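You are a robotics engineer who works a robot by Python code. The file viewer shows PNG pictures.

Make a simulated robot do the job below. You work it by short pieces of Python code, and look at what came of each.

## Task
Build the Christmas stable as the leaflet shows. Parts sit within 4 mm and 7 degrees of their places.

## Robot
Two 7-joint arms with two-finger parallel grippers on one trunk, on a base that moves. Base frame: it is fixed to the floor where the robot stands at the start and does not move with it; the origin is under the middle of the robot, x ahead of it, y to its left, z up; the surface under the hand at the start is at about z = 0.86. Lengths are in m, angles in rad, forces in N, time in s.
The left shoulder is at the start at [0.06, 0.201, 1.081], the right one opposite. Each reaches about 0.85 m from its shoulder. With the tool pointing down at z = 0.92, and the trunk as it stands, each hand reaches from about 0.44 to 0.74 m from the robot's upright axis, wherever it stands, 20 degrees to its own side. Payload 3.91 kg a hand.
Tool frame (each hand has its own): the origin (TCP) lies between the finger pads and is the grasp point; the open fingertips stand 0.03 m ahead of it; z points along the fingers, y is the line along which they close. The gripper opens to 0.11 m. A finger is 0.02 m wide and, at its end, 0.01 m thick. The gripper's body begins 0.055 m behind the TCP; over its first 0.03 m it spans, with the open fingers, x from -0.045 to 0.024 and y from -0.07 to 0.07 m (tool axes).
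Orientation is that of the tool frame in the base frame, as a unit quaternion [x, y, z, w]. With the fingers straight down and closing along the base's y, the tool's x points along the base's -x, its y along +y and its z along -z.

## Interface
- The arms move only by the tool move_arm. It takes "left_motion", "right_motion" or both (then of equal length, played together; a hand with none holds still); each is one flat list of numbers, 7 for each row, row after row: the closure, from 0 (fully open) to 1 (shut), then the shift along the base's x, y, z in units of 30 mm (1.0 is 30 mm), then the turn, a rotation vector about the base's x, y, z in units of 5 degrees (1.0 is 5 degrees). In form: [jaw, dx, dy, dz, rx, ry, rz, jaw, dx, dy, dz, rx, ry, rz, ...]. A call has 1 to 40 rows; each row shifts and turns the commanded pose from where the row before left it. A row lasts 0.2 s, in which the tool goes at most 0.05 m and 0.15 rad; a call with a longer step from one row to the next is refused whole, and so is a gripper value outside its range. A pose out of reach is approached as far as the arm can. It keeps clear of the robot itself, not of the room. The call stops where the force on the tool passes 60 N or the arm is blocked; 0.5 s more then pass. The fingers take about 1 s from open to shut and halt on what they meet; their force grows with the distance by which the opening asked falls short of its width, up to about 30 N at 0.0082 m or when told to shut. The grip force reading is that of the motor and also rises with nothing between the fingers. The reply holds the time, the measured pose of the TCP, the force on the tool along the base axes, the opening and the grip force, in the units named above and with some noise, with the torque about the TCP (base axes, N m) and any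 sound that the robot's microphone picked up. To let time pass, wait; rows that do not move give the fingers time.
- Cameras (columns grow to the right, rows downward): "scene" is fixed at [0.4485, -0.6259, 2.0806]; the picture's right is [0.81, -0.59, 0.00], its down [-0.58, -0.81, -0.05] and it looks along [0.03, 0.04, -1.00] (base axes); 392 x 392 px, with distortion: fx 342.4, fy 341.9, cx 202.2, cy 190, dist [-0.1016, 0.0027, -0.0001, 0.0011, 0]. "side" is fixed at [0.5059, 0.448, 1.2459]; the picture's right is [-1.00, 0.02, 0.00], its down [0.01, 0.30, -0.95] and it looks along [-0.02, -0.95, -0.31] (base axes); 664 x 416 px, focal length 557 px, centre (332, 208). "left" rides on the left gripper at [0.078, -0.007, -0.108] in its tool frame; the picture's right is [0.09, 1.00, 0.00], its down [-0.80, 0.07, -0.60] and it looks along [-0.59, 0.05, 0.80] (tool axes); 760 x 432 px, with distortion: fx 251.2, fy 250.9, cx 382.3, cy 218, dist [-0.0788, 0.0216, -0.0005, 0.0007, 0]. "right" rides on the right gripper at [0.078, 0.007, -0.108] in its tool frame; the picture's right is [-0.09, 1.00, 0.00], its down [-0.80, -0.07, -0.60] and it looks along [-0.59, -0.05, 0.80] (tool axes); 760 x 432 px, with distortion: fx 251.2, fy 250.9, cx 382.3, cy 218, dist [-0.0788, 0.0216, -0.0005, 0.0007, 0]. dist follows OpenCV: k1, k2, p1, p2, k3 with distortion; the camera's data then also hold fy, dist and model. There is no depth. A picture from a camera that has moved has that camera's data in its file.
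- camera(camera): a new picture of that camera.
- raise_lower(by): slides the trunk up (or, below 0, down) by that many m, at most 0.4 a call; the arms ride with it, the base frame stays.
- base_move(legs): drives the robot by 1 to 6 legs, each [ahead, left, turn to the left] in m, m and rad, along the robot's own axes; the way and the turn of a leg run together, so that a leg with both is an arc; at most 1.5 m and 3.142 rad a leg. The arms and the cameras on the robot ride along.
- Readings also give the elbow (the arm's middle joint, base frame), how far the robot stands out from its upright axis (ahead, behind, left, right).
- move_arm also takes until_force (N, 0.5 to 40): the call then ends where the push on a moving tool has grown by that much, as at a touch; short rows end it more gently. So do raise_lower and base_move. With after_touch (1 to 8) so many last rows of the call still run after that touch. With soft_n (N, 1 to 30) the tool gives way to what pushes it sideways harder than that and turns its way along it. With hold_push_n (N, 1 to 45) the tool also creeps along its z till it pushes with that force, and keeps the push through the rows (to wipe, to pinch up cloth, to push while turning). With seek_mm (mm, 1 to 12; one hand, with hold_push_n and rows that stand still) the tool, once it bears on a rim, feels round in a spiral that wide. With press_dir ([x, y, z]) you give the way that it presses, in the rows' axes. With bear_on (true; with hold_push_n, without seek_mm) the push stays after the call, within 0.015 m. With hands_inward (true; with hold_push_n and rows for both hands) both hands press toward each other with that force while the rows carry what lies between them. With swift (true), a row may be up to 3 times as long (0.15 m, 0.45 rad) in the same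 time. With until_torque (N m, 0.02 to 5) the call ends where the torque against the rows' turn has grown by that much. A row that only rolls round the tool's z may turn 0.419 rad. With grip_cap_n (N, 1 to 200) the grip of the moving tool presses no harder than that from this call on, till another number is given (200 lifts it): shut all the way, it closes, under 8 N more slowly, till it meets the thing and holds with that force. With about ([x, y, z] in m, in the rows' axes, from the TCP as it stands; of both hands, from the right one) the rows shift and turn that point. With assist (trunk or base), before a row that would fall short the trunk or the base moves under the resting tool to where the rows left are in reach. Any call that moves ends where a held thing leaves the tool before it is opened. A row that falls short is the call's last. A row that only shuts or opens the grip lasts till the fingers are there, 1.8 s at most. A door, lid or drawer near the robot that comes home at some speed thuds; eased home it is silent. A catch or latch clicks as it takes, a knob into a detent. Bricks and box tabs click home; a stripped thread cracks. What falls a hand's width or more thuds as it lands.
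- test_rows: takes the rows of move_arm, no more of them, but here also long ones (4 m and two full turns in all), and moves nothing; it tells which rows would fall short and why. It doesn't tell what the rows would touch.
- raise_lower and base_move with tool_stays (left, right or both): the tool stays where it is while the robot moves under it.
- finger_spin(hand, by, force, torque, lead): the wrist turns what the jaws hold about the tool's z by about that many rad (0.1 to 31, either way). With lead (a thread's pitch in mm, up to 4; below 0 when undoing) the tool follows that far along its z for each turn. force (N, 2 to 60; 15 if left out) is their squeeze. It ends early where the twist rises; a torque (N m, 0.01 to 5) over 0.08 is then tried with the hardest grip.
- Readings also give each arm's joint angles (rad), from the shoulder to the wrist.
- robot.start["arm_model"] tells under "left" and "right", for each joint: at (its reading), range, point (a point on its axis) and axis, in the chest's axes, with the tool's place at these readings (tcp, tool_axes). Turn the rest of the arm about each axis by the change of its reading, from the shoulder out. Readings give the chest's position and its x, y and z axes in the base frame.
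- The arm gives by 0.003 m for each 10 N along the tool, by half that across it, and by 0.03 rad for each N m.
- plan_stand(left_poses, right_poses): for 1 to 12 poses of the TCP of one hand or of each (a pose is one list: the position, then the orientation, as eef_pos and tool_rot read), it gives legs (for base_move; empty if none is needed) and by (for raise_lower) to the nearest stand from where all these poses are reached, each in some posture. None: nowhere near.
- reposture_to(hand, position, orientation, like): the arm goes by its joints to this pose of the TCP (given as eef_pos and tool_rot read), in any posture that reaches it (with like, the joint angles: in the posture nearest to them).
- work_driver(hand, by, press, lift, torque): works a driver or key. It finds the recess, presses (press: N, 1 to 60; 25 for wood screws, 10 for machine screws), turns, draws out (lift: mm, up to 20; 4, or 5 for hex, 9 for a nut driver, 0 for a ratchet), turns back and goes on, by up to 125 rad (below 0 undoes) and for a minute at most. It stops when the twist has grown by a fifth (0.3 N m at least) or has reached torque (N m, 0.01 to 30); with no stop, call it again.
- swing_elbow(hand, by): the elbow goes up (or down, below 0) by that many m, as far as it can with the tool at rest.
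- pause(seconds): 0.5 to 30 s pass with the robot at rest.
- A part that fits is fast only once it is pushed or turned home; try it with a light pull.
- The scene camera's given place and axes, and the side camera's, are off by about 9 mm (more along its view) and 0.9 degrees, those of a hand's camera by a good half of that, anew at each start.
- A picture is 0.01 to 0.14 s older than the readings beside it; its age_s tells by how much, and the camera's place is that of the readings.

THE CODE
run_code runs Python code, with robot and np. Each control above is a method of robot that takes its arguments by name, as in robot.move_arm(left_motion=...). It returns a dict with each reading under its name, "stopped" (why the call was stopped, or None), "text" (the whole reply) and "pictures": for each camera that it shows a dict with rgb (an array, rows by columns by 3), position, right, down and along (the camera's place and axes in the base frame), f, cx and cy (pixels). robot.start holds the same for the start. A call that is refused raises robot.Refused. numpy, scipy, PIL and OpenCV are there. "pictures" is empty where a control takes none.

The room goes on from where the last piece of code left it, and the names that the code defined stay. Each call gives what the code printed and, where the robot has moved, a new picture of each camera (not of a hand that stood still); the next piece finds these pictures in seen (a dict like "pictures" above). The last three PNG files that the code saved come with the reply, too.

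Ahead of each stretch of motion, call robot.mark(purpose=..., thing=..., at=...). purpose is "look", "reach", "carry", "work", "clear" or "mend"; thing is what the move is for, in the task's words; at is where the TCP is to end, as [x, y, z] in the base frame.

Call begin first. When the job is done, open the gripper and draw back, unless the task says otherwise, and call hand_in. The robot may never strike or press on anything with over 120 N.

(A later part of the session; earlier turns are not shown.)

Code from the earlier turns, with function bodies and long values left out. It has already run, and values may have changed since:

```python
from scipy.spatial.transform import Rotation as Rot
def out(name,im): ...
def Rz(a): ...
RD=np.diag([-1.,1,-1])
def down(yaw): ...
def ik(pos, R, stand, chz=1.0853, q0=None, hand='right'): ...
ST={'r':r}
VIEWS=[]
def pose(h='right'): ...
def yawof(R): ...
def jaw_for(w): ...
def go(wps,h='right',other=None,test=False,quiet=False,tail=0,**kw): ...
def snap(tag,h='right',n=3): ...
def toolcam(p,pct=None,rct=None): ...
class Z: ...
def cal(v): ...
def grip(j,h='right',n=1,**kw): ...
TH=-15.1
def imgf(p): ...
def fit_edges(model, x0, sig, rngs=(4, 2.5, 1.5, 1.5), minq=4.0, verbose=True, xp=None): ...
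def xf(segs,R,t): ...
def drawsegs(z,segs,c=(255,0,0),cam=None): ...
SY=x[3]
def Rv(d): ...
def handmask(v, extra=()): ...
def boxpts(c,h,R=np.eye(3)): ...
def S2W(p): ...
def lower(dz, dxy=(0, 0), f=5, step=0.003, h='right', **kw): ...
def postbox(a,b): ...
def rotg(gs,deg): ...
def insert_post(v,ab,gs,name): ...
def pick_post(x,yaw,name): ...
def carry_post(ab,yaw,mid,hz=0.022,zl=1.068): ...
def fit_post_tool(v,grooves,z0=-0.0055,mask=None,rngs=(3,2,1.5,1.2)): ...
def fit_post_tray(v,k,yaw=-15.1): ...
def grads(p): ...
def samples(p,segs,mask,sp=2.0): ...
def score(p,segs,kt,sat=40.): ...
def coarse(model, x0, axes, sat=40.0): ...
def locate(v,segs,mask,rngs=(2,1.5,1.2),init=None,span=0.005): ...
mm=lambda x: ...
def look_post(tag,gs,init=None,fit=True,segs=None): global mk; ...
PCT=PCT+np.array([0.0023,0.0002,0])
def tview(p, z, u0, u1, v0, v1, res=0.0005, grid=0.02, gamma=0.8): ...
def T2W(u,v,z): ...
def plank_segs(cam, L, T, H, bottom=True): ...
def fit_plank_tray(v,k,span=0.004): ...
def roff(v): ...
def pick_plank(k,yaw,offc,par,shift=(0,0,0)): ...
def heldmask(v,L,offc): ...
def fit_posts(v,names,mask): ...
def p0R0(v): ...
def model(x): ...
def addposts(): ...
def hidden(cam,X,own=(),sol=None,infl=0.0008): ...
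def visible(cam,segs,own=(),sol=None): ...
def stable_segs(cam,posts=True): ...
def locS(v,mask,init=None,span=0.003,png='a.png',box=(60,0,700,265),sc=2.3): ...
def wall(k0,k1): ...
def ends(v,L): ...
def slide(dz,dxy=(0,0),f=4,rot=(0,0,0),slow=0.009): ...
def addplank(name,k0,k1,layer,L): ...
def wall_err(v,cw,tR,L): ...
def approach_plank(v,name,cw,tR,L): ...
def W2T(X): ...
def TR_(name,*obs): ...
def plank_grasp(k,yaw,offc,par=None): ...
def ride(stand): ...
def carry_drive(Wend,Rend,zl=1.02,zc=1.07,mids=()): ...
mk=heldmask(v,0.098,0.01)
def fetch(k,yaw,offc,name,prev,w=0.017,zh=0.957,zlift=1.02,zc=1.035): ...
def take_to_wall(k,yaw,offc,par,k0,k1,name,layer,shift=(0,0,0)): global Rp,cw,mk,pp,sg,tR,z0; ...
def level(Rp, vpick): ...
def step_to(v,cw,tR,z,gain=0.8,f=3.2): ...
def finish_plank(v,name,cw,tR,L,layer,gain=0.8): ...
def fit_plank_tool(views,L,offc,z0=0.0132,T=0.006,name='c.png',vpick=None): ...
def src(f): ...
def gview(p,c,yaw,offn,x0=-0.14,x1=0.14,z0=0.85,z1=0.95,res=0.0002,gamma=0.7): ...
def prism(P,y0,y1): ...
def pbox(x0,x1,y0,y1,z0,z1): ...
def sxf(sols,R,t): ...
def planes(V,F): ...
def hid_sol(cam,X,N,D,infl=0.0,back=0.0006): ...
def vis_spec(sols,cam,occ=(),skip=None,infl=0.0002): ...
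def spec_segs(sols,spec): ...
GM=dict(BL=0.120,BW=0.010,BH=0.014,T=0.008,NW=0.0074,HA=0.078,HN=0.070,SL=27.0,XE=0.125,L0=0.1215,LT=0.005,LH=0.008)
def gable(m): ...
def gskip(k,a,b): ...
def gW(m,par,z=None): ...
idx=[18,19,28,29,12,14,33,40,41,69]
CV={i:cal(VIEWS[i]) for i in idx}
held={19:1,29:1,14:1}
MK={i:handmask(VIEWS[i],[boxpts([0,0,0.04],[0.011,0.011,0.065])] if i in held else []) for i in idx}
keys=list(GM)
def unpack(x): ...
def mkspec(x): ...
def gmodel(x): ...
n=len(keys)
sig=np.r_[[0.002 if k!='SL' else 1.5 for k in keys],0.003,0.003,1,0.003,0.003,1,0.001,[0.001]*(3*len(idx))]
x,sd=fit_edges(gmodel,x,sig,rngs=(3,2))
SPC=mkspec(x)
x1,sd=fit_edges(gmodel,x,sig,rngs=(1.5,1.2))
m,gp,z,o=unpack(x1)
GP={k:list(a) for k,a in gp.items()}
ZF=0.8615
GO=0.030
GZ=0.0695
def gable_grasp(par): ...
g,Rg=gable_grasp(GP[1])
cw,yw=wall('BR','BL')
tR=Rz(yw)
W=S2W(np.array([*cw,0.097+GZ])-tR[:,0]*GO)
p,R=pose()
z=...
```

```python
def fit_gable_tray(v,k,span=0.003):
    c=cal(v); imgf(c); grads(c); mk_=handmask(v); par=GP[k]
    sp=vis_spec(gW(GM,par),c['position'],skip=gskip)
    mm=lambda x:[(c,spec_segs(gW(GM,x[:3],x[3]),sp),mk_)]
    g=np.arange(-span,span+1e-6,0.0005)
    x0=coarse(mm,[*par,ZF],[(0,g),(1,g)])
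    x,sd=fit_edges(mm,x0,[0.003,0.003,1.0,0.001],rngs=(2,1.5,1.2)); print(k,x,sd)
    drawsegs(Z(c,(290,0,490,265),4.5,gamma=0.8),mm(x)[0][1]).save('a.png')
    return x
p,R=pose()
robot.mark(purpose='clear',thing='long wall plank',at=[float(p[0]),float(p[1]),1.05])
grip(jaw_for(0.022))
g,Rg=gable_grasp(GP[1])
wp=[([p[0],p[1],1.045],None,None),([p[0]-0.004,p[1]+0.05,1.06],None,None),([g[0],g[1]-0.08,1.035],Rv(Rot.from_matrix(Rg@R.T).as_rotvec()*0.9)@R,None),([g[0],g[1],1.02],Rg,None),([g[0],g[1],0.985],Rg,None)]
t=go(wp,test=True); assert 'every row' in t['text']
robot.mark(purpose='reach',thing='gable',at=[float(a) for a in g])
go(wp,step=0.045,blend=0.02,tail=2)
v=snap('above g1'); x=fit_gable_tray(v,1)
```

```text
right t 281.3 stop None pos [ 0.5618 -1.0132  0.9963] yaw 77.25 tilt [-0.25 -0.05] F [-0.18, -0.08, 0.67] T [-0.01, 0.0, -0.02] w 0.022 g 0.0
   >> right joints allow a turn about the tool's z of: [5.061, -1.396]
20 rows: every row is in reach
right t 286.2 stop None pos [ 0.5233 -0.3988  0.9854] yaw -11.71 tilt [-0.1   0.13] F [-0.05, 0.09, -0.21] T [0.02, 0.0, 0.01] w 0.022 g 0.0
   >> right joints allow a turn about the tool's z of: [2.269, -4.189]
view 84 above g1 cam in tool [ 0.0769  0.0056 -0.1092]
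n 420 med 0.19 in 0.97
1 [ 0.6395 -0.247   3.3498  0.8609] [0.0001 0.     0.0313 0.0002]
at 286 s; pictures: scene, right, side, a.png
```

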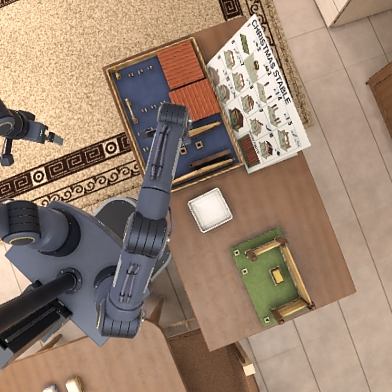

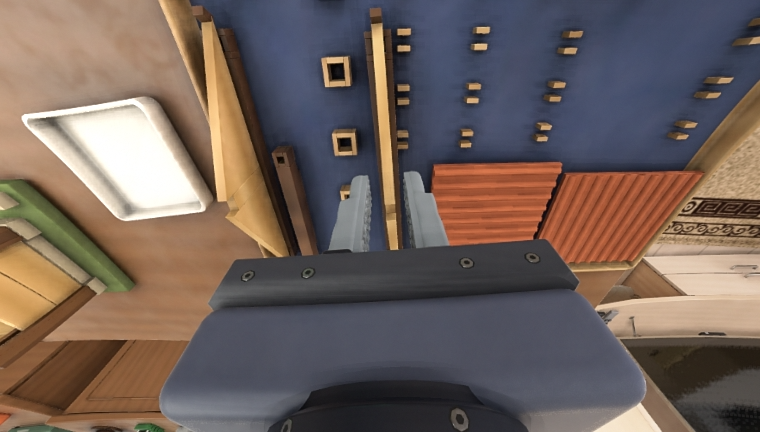

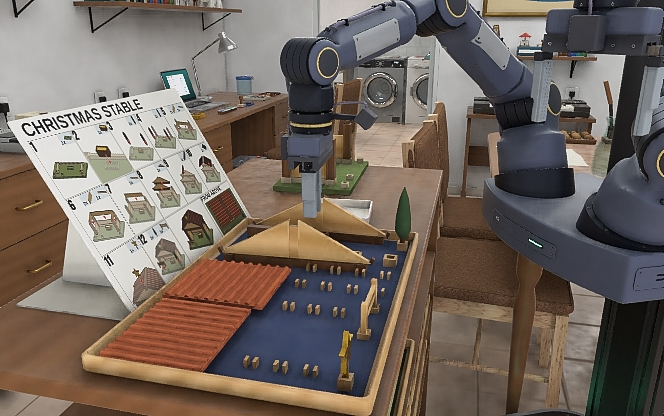

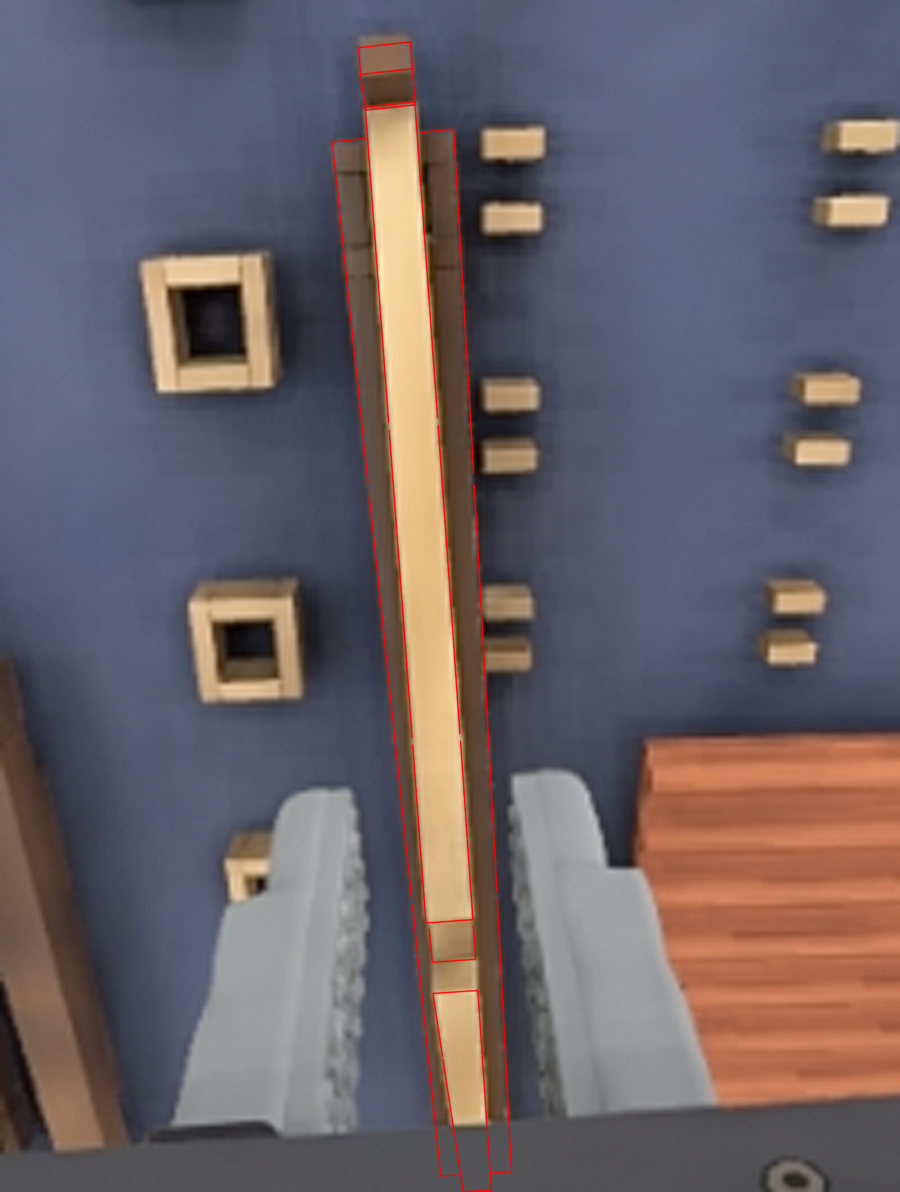

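```python
GM['LT']=0.005
def pick_gable(k,x):
    g,Rg=gable_grasp(x[:3]); g[2]=x[3]+GZ; o,dR=roff(VIEWS[-1]); g=g+o; Rg=dR@Rg
    r=go([(g+[0,0,0.025],Rg,None),(g,Rg,None)],step=0.015,blend=0.008,tail=1)
    assert abs(r['right_wrist_force'][2])<3
    r=grip(1.0); return snap('g%d gripped'%k)
def fit_gable_tool(views,xp=None,name='c.png',sig=(0.003,0.0005,0.001,0.004,0.004,0.004)):
    xp=np.array([-GO,0,GZ,0,0,0] if xp is None else xp,float)
    so=lambda x:sxf(gable(GM),Rv(x[3:6])@RD,x[:3])
    sp=vis_spec(so(xp),PCT,skip=gskip); m=handmask(views[0])
    for v in views: imgf(v); grads(v)
    mm=lambda x:[(toolcam(v),spec_segs(so(x),sp),m) for v in views]
    x0=coarse(mm,xp,[(0,np.arange(-0.003,0.0031,0.0003)),(1,np.arange(-0.001,0.0011,0.00025))])
    x,sd=fit_edges(mm,x0,sig,minq=3,rngs=(1.5,1.2,1.2),xp=xp)
    print('gable bottom mid',x[:3]*1000,'rot',np.degrees(x[3:6]),'sd',np.round(sd[:3]*1000,2),np.round(np.degrees(sd[3:]),2))
    out(name,np.hstack([drawsegs(Z(toolcam(v),(345,0,420,255),5,gamma=0.75),mm(x)[0][1],(0,255,255)).im for v in views]))
    return x[:3],Rv(x[3:6])@RD,x
print(RD)
vG=pick_gable(1,x)
pp,Rp,xg=fit_gable_tool([vG]); print('z by height',cal(vG)['tcp'][2]-x[3])
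```

```text
[[-1.  0.  0.]
 [ 0.  1.  0.]
 [ 0.  0. -1.]]
right t 287.9 stop None pos [ 0.523  -0.3982  0.9309] yaw -11.71 tilt [-0.1   0.13] F [0.7, -0.2, 0.1] T [-0.02, 0.0, 0.01] w 0.022 g 0.0
   >> right joints allow a turn about the tool's z of: [2.443, -4.189]
right t 288.7 stop None pos [ 0.5229 -0.3984  0.931 ] yaw -11.71 tilt [-0.1   0.13] F [-0.12, 0.02, 0.11] T [-0.04, -0.01, 0.07] w 0.0074 g 30.1
   >> right joints allow a turn about the tool's z of: [2.443, -4.189]
view 85 g1 gripped cam in tool [ 0.0784  0.0066 -0.1071]
n 344 med 0.13 in 0.99
gable bottom mid [-30.4077   0.1055  67.9311] rot [0.0159 0.1302 0.0174] sd [0.08 0.09 0.49] [0.08 0.21 0.05]
z by height 0.06967515444125394
at 289 s; pictures: scene, right, side, c.png
```

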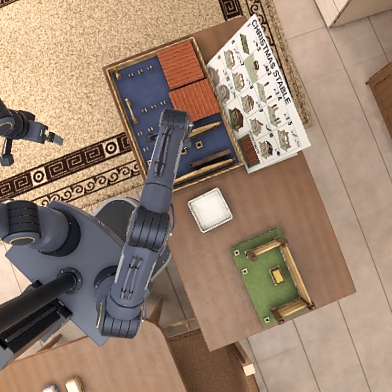

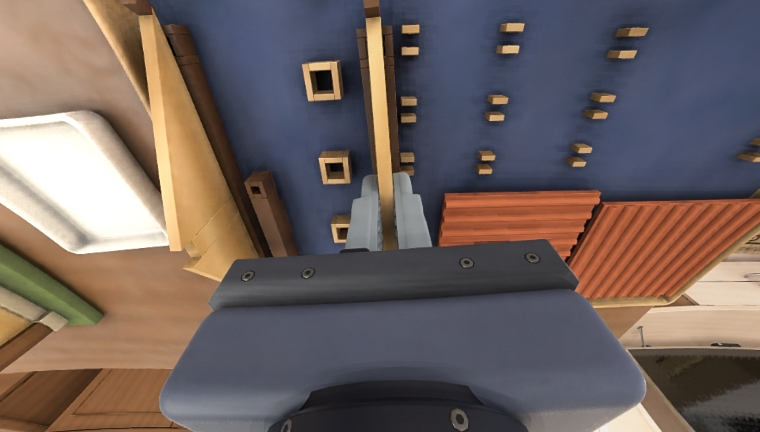

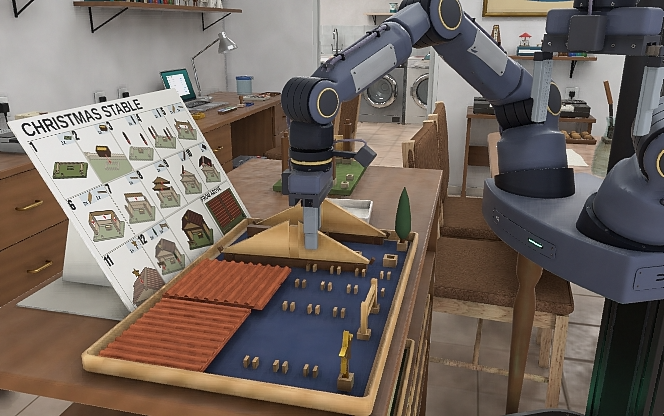

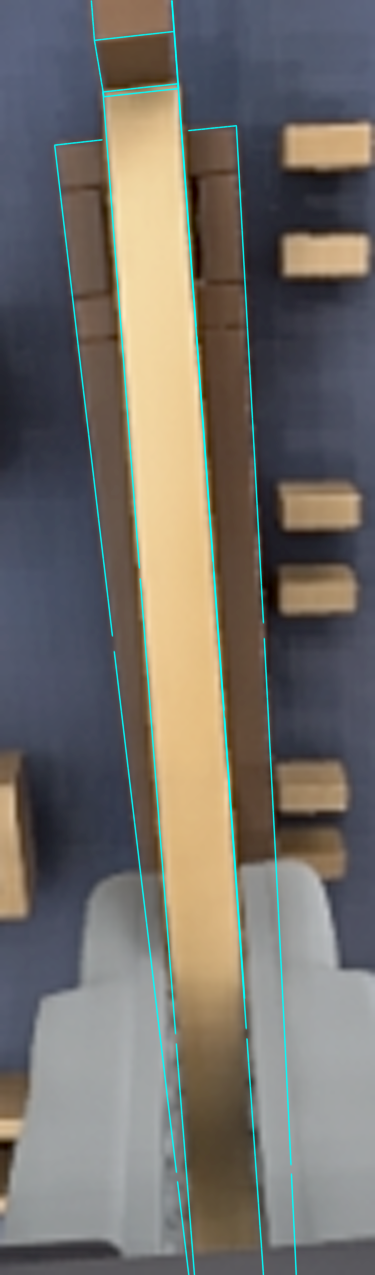

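```python
def carry_gable(vG,x,k0,k1,zc=1.088):
    global pp,Rp,mk,cw,tR,xg
    cw,yw=wall(k0,k1); tR=Rz(yw); c=cal(vG)
    up=c['R'].T@np.array([0,0,1.]); xp=np.array([-GO,0,c['tcp'][2]-x[3],0,-up[0]*0.7,0]); sig=(0.003,0.0005,0.0003,0.004,0.003,0.004)
    pp,Rp,xg=fit_gable_tool([vG],xp,sig=sig)
    Rn=tR@Rp.T; W=S2W(np.array([*cw,0.1086+0.013])-Rn@pp); RW=Rz(SY)@Rn
    p,R=pose()
    wp=[(p+[0,0,0.03],None,None),([p[0],p[1],1.07],None,None),([p[0]+0.003,p[1]-0.06,zc],None,None),([W[0],W[1]+0.05,zc],RW,None),([W[0],W[1],zc],RW,None),(W,RW,None)]
    t=go(wp,test=True); assert 'every row' in t['text']
    robot.mark(purpose='carry',thing='gable',at=[float(W[0]),float(W[1]),float(W[2]-0.0246)])
    go(wp,step=0.035,blend=0.015,tail=3)
    v=snap('gable high')
    pp,Rp,xg=fit_gable_tool([vG,v],xp,sig=sig)
    mk=handmask(v,[V for V,F in sxf(gable(GM),Rp,pp)])
    locS(v,mk,span=0.004); wall_err(v,cw,tR,0.22)
    return v
v=carry_gable(vG,x,'BR','BL')
```

```text
n 346 med 0.15 in 0.98
gable bottom mid [-30.2938   0.1031  69.1649] rot [-0.0101  0.1567  0.011 ] sd [0.07 0.09 0.26] [0.08 0.16 0.05]
22 rows: every row is in reach
right t 295.1 stop None pos [ 0.5569 -1.0185  1.0763] yaw 77.34 tilt [0.18 0.14] F [0.1, -0.17, -0.95] T [-0.04, 0.02, 0.0] w 0.0074 g 29.2
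   >> right joints allow a turn about the tool's z of: [5.061, -1.396]
view 86 gable high cam in tool [ 0.0767  0.0045 -0.1068]
n 706 med 0.16 in 0.96
gable bottom mid [-30.2863   0.0747  69.2315] rot [ 0.0746  0.1627 -0.0433] sd [0.05 0.07 0.25] [0.06 0.15 0.03]
n 334 med 0.18 in 0.97
tool in S [ 54.3682 -29.5872 191.2814] yaw 90.21 tilt [0.2087 0.3912] corr [0.8 0.5 1.3] [0.05 0.24 0.07] sd [0.19 0.17 0.21]
  along 0.78  lateral near 0.90 far 1.57  z near 122.1 far 122.3  rot [0.05 0.32 0.17]
at 295 s; pictures: scene, right, side, c.png, a.png
```

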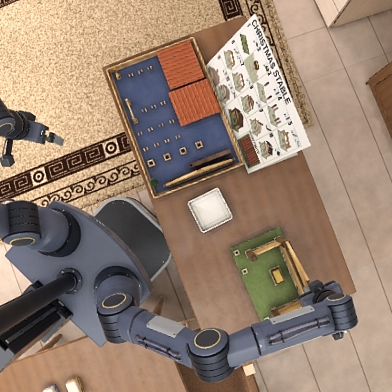

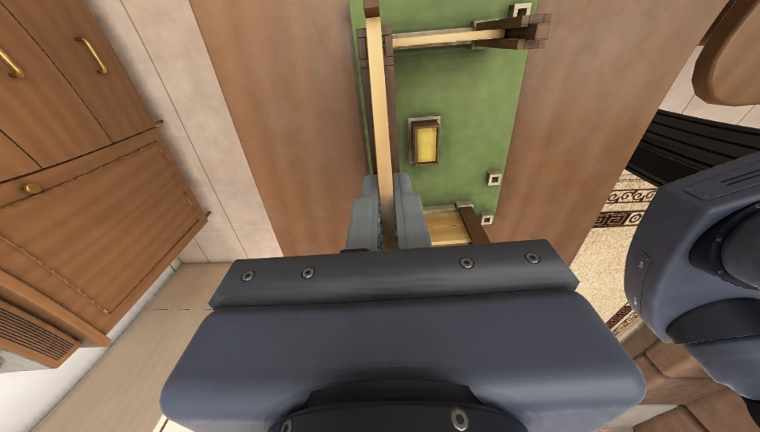

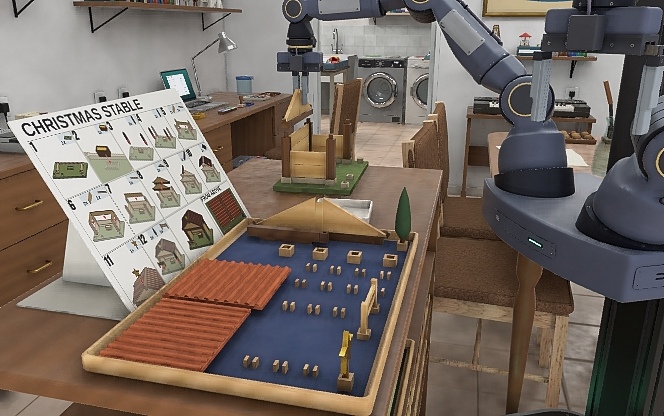

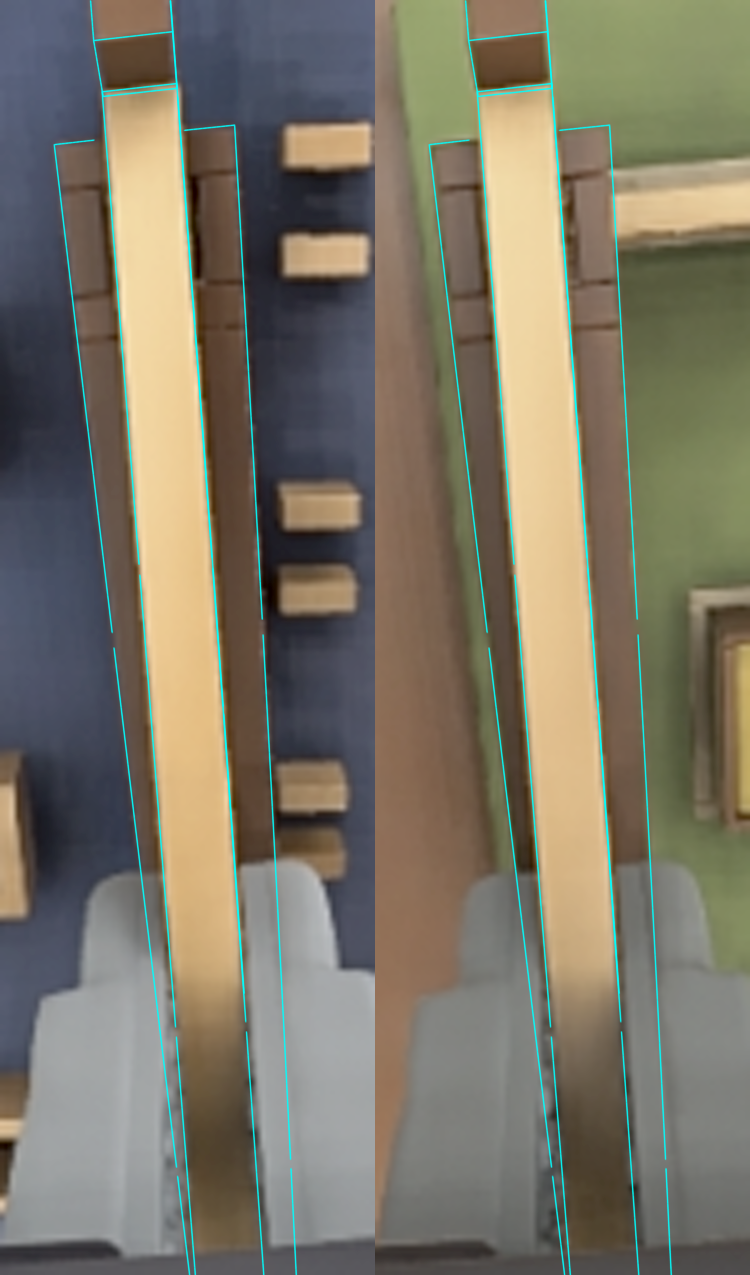

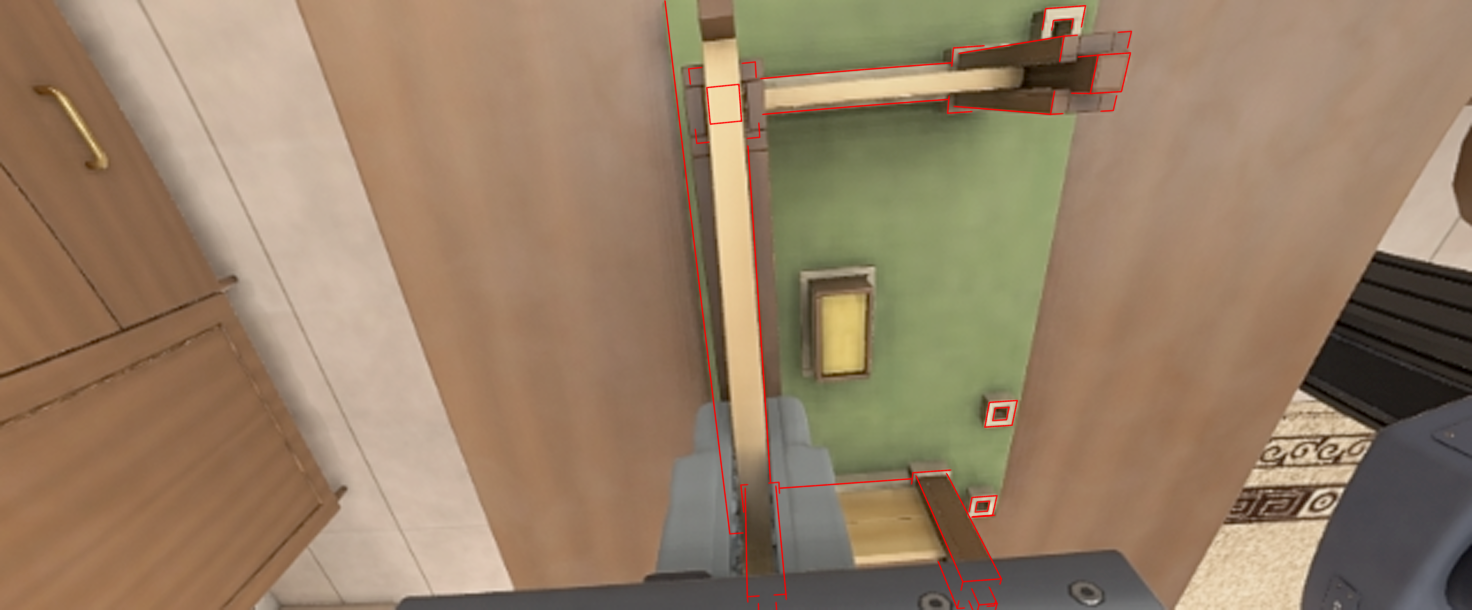

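```python
r=step_to(v,cw,tR,0.1125,gain=0.85)
v=snap('gable hover'); locS(v,mk); P,m_,e0,e1,rot=wall_err(v,cw,tR,0.22)
Z(robot.camera(camera='side')['pictures']['side'],(270,70,370,170),8).save('c.png')
```

```text
right t 296.3 stop None pos [ 0.5592 -1.0177  1.065 ] yaw 77.34 tilt [0.18 0.14] F [0.2, -1.4, -0.9] T [-0.01, 0.01, 0.0] w 0.0074 g 30.7
   >> right joints allow a turn about the tool's z of: [5.061, -1.396]
view 87 gable hover cam in tool [ 0.0787  0.0063 -0.1102]
n 333 med 0.17 in 0.97
tool in S [ 55.1331 -30.6149 181.6072] yaw 90.20 tilt [0.2214 0.4006] corr [ 0.4 -0.8  1.2] [0.02 0.22 0.08] sd [0.18 0.15 0.2 ]
  along -0.24  lateral near 0.17 far 0.80  z near 112.4 far 112.6  rot [0.06 0.33 0.16]
at 296 s; pictures: scene, right, side, a.png, c.png
```

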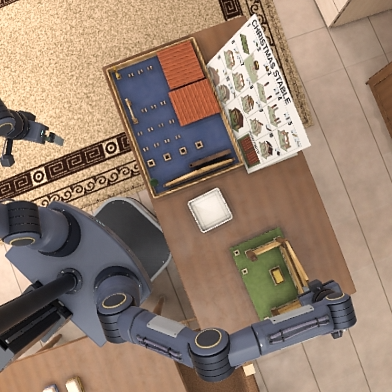

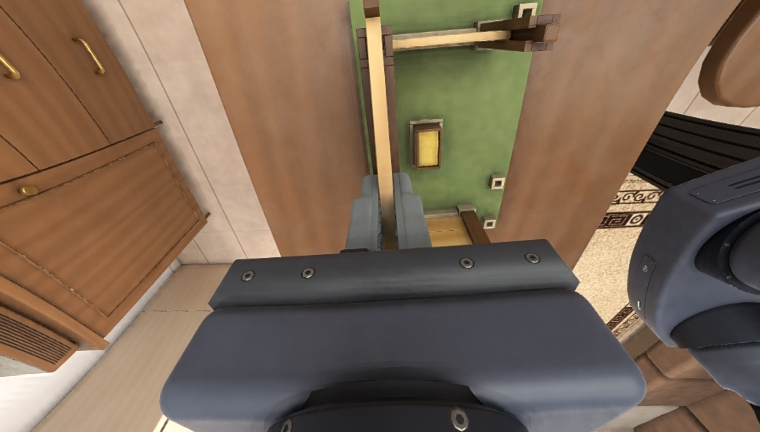

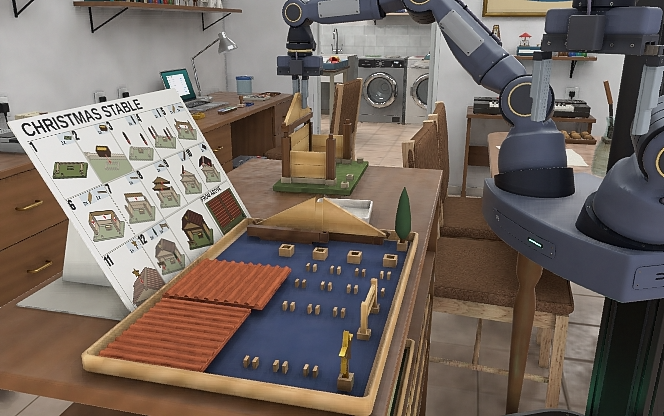

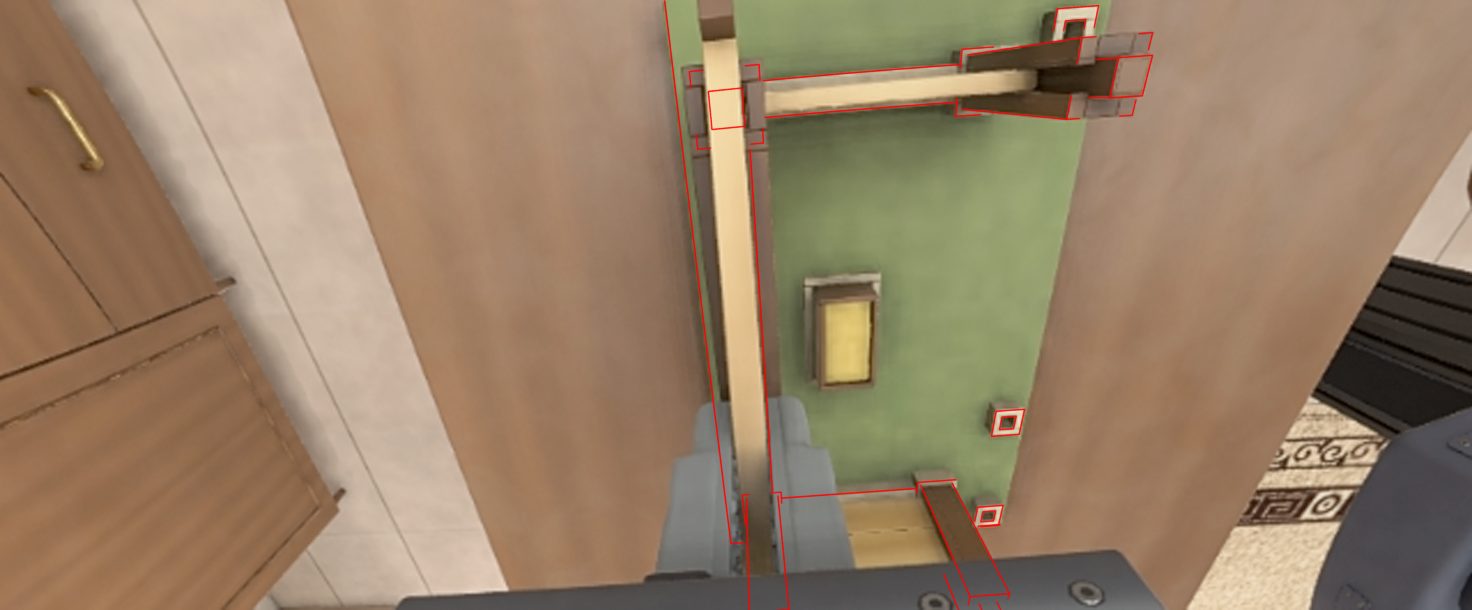

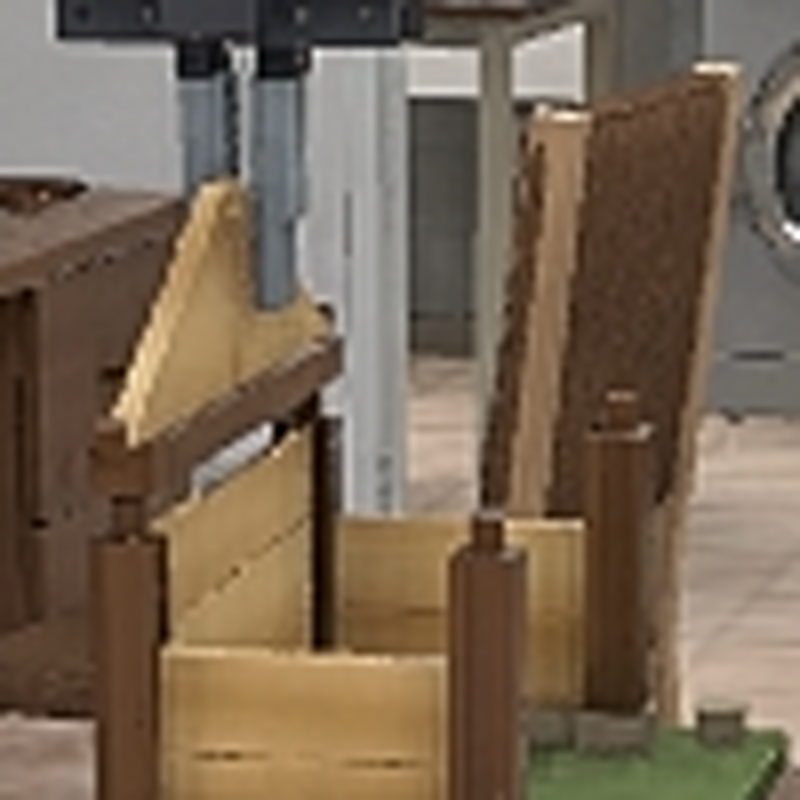

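```python
d=(np.array([*cw,0])-P)[:2]; print(d)
slide(P[2]-0.097+0.003,d*0.95,rot=(0,0,-rot[2]*0.8),slow=0.010,f=4.5)
v=snap('gable down'); locS(v,mk); P,m_,e0,e1,rot=wall_err(v,cw,tR,0.22)
Z(robot.camera(camera='side')['pictures']['side'],(270,70,370,170),8).save('c.png')
```

```text
[0.0005 0.0002]
right t 298.6 stop stopped in row 8 (right hand): the force on the tool changed by as much as was asked; the commanded pose now lies on the row's line, as far along as the tool got pos [ 0.5601 -1.0166  1.0523] yaw 76.76 tilt [-0.25 -0.05] F [-0.4, -0.1, 0.1] T [-0.04, 0.04, 0.02] w 0.0074 g 30.1
   >> right joints allow a turn about the tool's z of: [5.061, -1.396]
   >> stopped in row 8 (right hand): the force on the tool changed by as much as was asked; the commanded pose now lies on the row's line, as far along as the tool got
sank 12.7 mm
view 88 gable down cam in tool [ 0.0795  0.0057 -0.1095]
n 337 med 0.19 in 0.96
tool in S [ 55.6651 -29.33   167.8644] yaw 89.69 tilt [-0.0279  0.091 ] corr [ 0.1 -0.4  0.5] [0.13 0.22 0.12] sd [0.18 0.13 0.18]
  along 0.75  lateral near -0.03 far -1.36  z near 99.0 far 98.3  rot [-0.19  0.02 -0.35]
at 299 s; pictures: scene, right, side, a.png, c.png
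```

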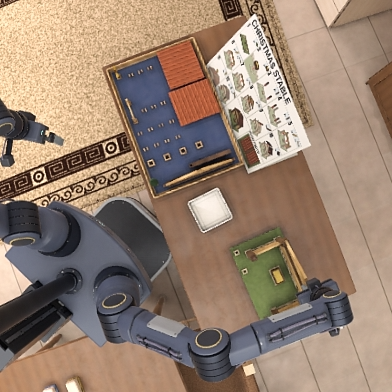

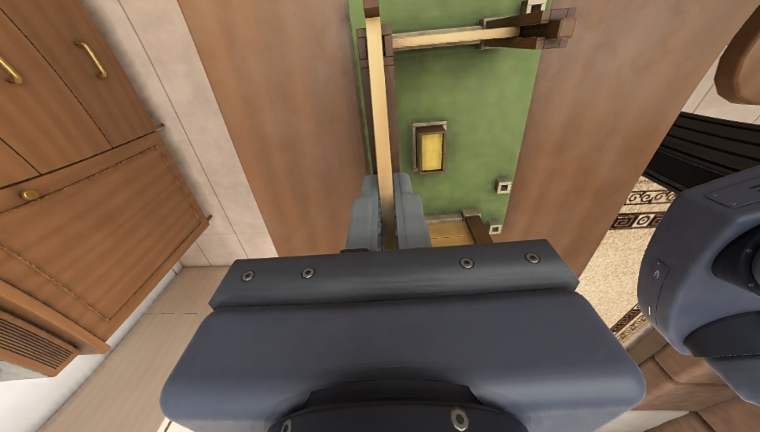

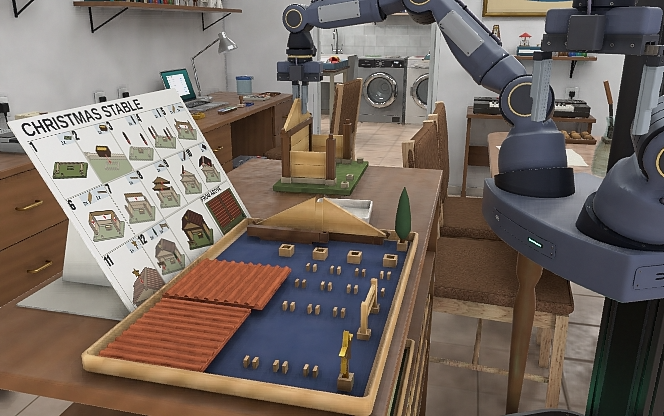

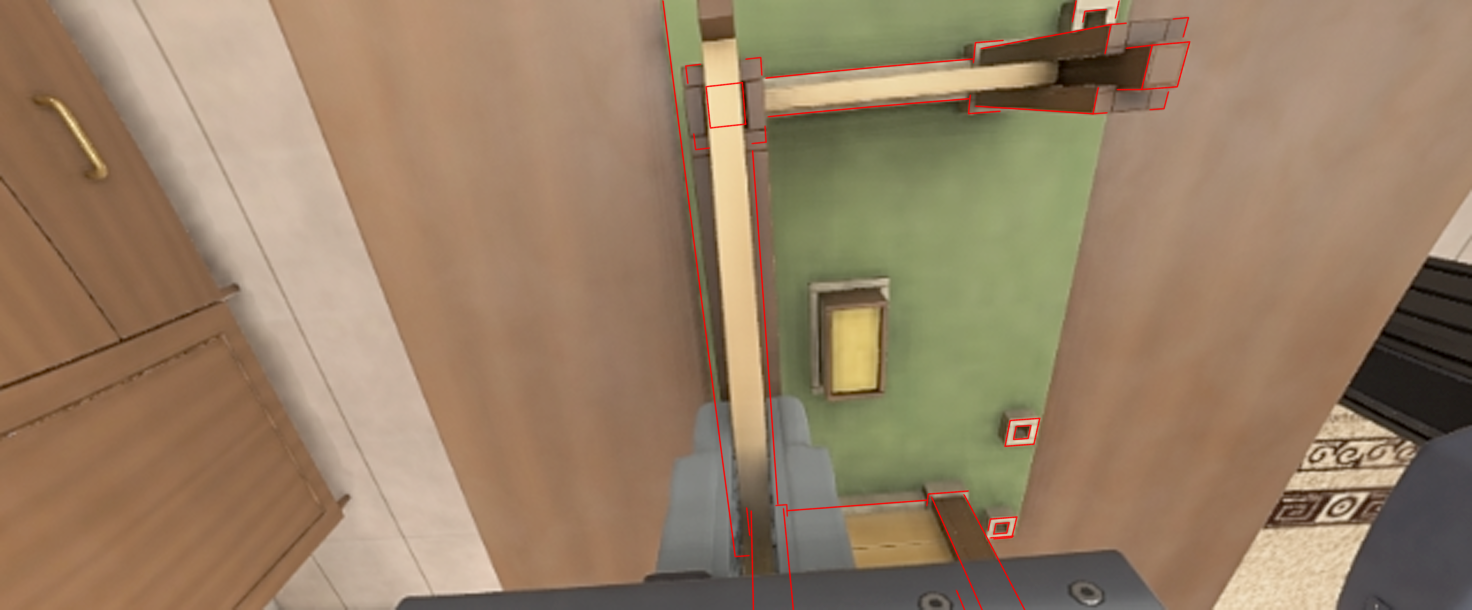

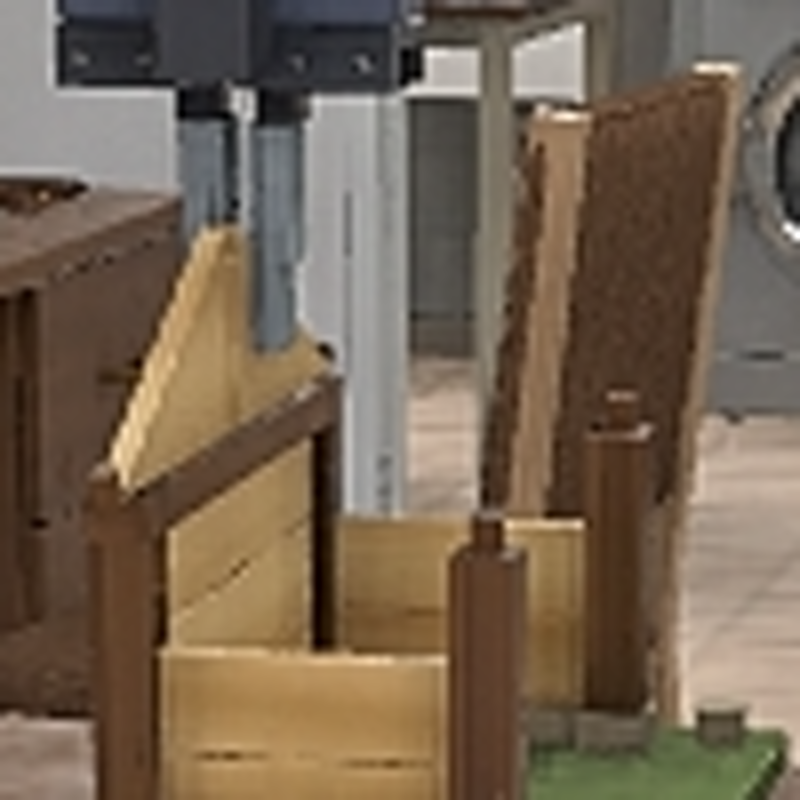

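```python
p,R=pose()
g,Rg=gable_grasp(GP[2])
wp=[([p[0],p[1],1.106],None,None),([p[0]-0.03,p[1]+0.04,1.11],None,None),([g[0],g[1]-0.08,1.06],Rv(Rot.from_matrix(Rg@R.T).as_rotvec()*0.9)@R,None),([g[0],g[1],1.025],Rg,None),([g[0],g[1],0.985],Rg,None)]
t=go(wp,test=True); assert 'every row' in t['text']
robot.mark(purpose='clear',thing='gable',at=[float(p[0]),float(p[1]),1.106])
grip(jaw_for(0.022))
v=snap('gable released'); 
robot.mark(purpose='reach',thing='gable',at=[float(a) for a in g])
go(wp,step=0.045,blend=0.012,tail=2)
v=snap('above g2'); x=fit_gable_tray(v,2)
```

```text
20 rows: every row is in reach
right t 299.3 stop None pos [ 0.5611 -1.0189  1.0527] yaw 76.76 tilt [-0.25 -0.05] F [-0.16, -0.21, 0.16] T [0.01, 0.01, 0.0] w 0.0224 g 0.0
   >> right joints allow a turn about the tool's z of: [5.061, -1.396]
view 89 gable released cam in tool [ 0.0785  0.0068 -0.1079]
right t 304.4 stop None pos [ 0.4801 -0.5215  0.9844] yaw -14.93 tilt [-0.39 -0.3 ] F [-0.01, -0.25, -0.17] T [-0.03, -0.03, -0.03] w 0.0224 g 0.1
   >> right joints allow a turn about the tool's z of: [2.967, -4.363]
view 90 above g2 cam in tool [ 0.0774  0.0061 -0.1088]
n 511 med 0.16 in 0.99
2 [ 0.6302 -0.3782  0.2471  0.8611] [0.0001 0.     0.0255 0.0003]
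at 304 s; pictures: scene, right, side, a.png
```

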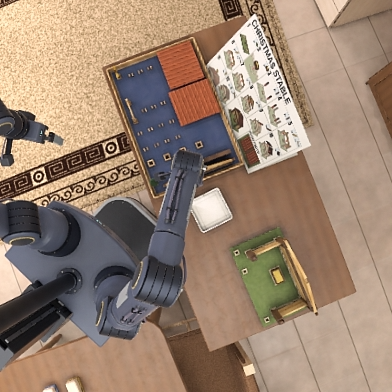

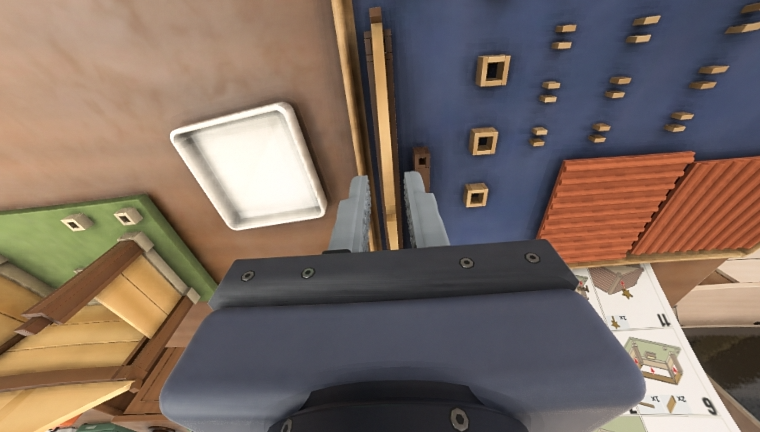

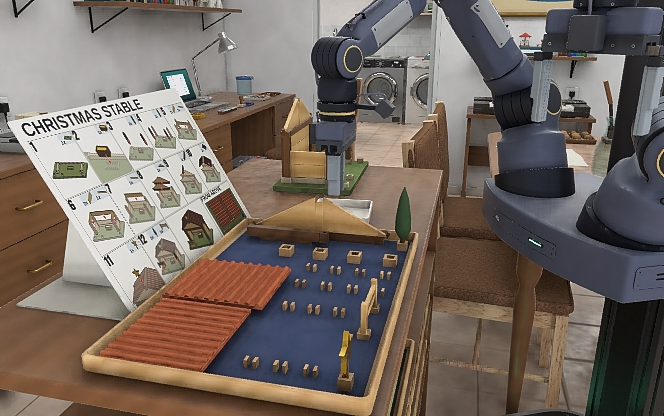

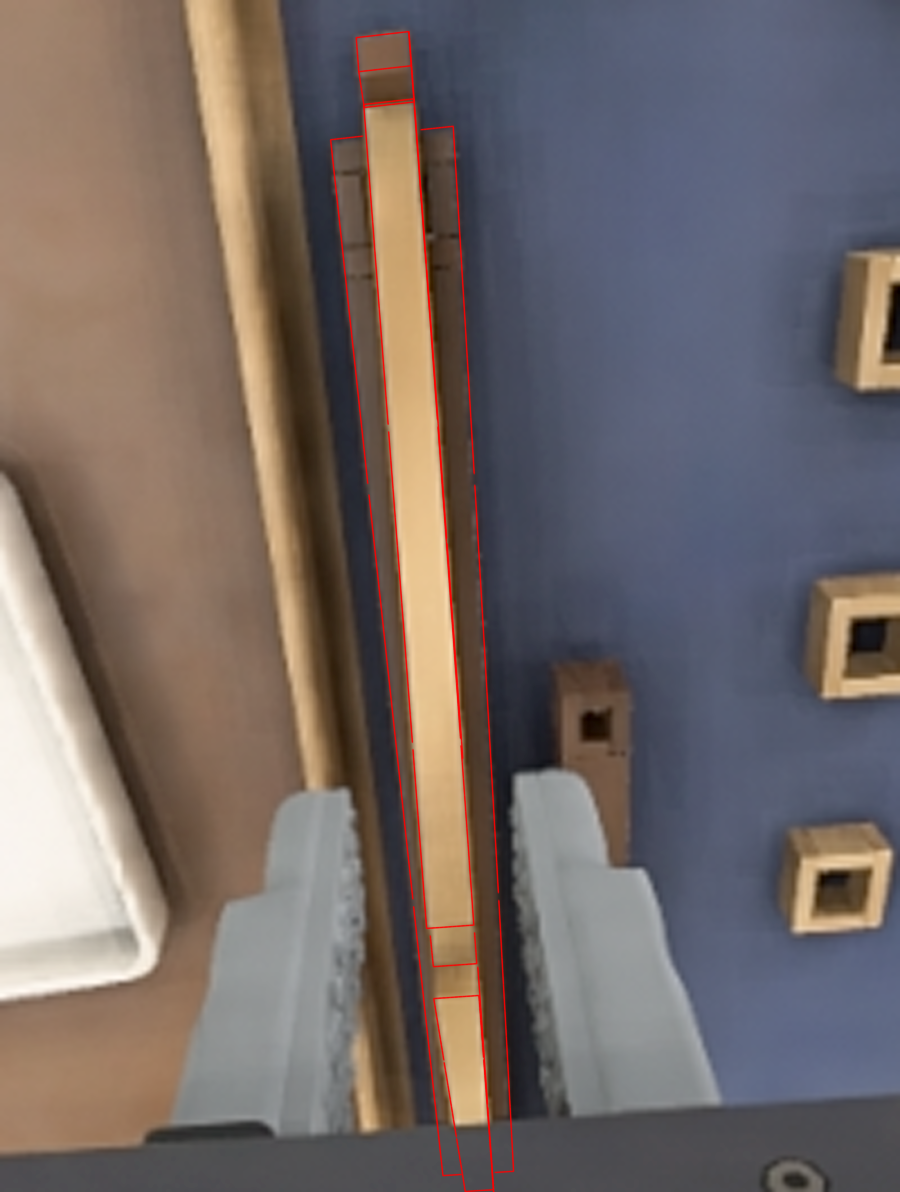

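```python
OCC=[]   # convex occluders in S
def gS(a,b=0.0,yaw=90.0,z=0.0975): return sxf(gable(GM),Rz(yaw),np.array([a,b,z]))
OCC+=gS(0.0555)
_hidden0=hidden
def hidden(cam,X,own=(),sol=None,infl=0.0008):
    h=_hidden0(cam,X,own,sol,infl)
    for s in OCC:
        N,D=planes(*s); h|=hid_sol(cam,X,N,D,0.0012,back=0.0)
    return h
vG=pick_gable(2,x)
v=carry_gable(vG,x,'FR','FL')
```

```text
right t 305.9 stop None pos [ 0.4814 -0.5208  0.9301] yaw -14.48 tilt [ 0.45 -0.06] F [-0.2, -0.2, -0.7] T [0.01, 0.0, -0.02] w 0.0224 g 0.1
   >> right joints allow a turn about the tool's z of: [2.967, -4.538]
right t 306.9 stop None pos [ 0.4816 -0.5209  0.9304] yaw -14.59 tilt [0.36 0.07] F [0.19, -0.08, -0.07] T [0.01, 0.01, -0.07] w 0.0079 g 29.7
   >> right joints allow a turn about the tool's z of: [2.967, -4.538]
view 91 g2 gripped cam in tool [ 0.0768  0.0058 -0.1095]
n 356 med 0.17 in 0.98
gable bottom mid [-30.2841   0.041   69.6463] rot [0.0972 0.1828 0.0806] sd [0.07 0.09 0.27] [0.08 0.16 0.05]
22 rows: every row is in reach
right t 312.7 stop None pos [ 0.4521 -0.9961  1.0774] yaw 76.76 tilt [ 0.16 -0.02] F [0.19, -0.06, -0.88] T [-0.03, 0.01, 0.02] w 0.0079 g 30.3
   >> right joints allow a turn about the tool's z of: [5.585, -1.396]
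view 92 gable high cam in tool [ 0.0773  0.0068 -0.1086]
n 714 med 0.19 in 0.98
gable bottom mid [-30.2663  -0.0007  69.835 ] rot [0.1371 0.1402 0.0271] sd [0.05 0.07 0.25] [0.06 0.15 0.03]
n 280 med 0.16 in 0.99
tool in S [-54.8807 -32.2735 193.268 ] yaw 89.60 tilt [0.2354 0.2991] corr [-0.1 -0.4  1.3] [ 0.06  0.35 -0.01] sd [0.55 0.22 0.28]
  along -1.60  lateral near 0.62 far -0.60  z near 123.4 far 123.7  rot [ 0.09  0.16 -0.32]
at 313 s; pictures: scene, right, side, c.png, a.png
```

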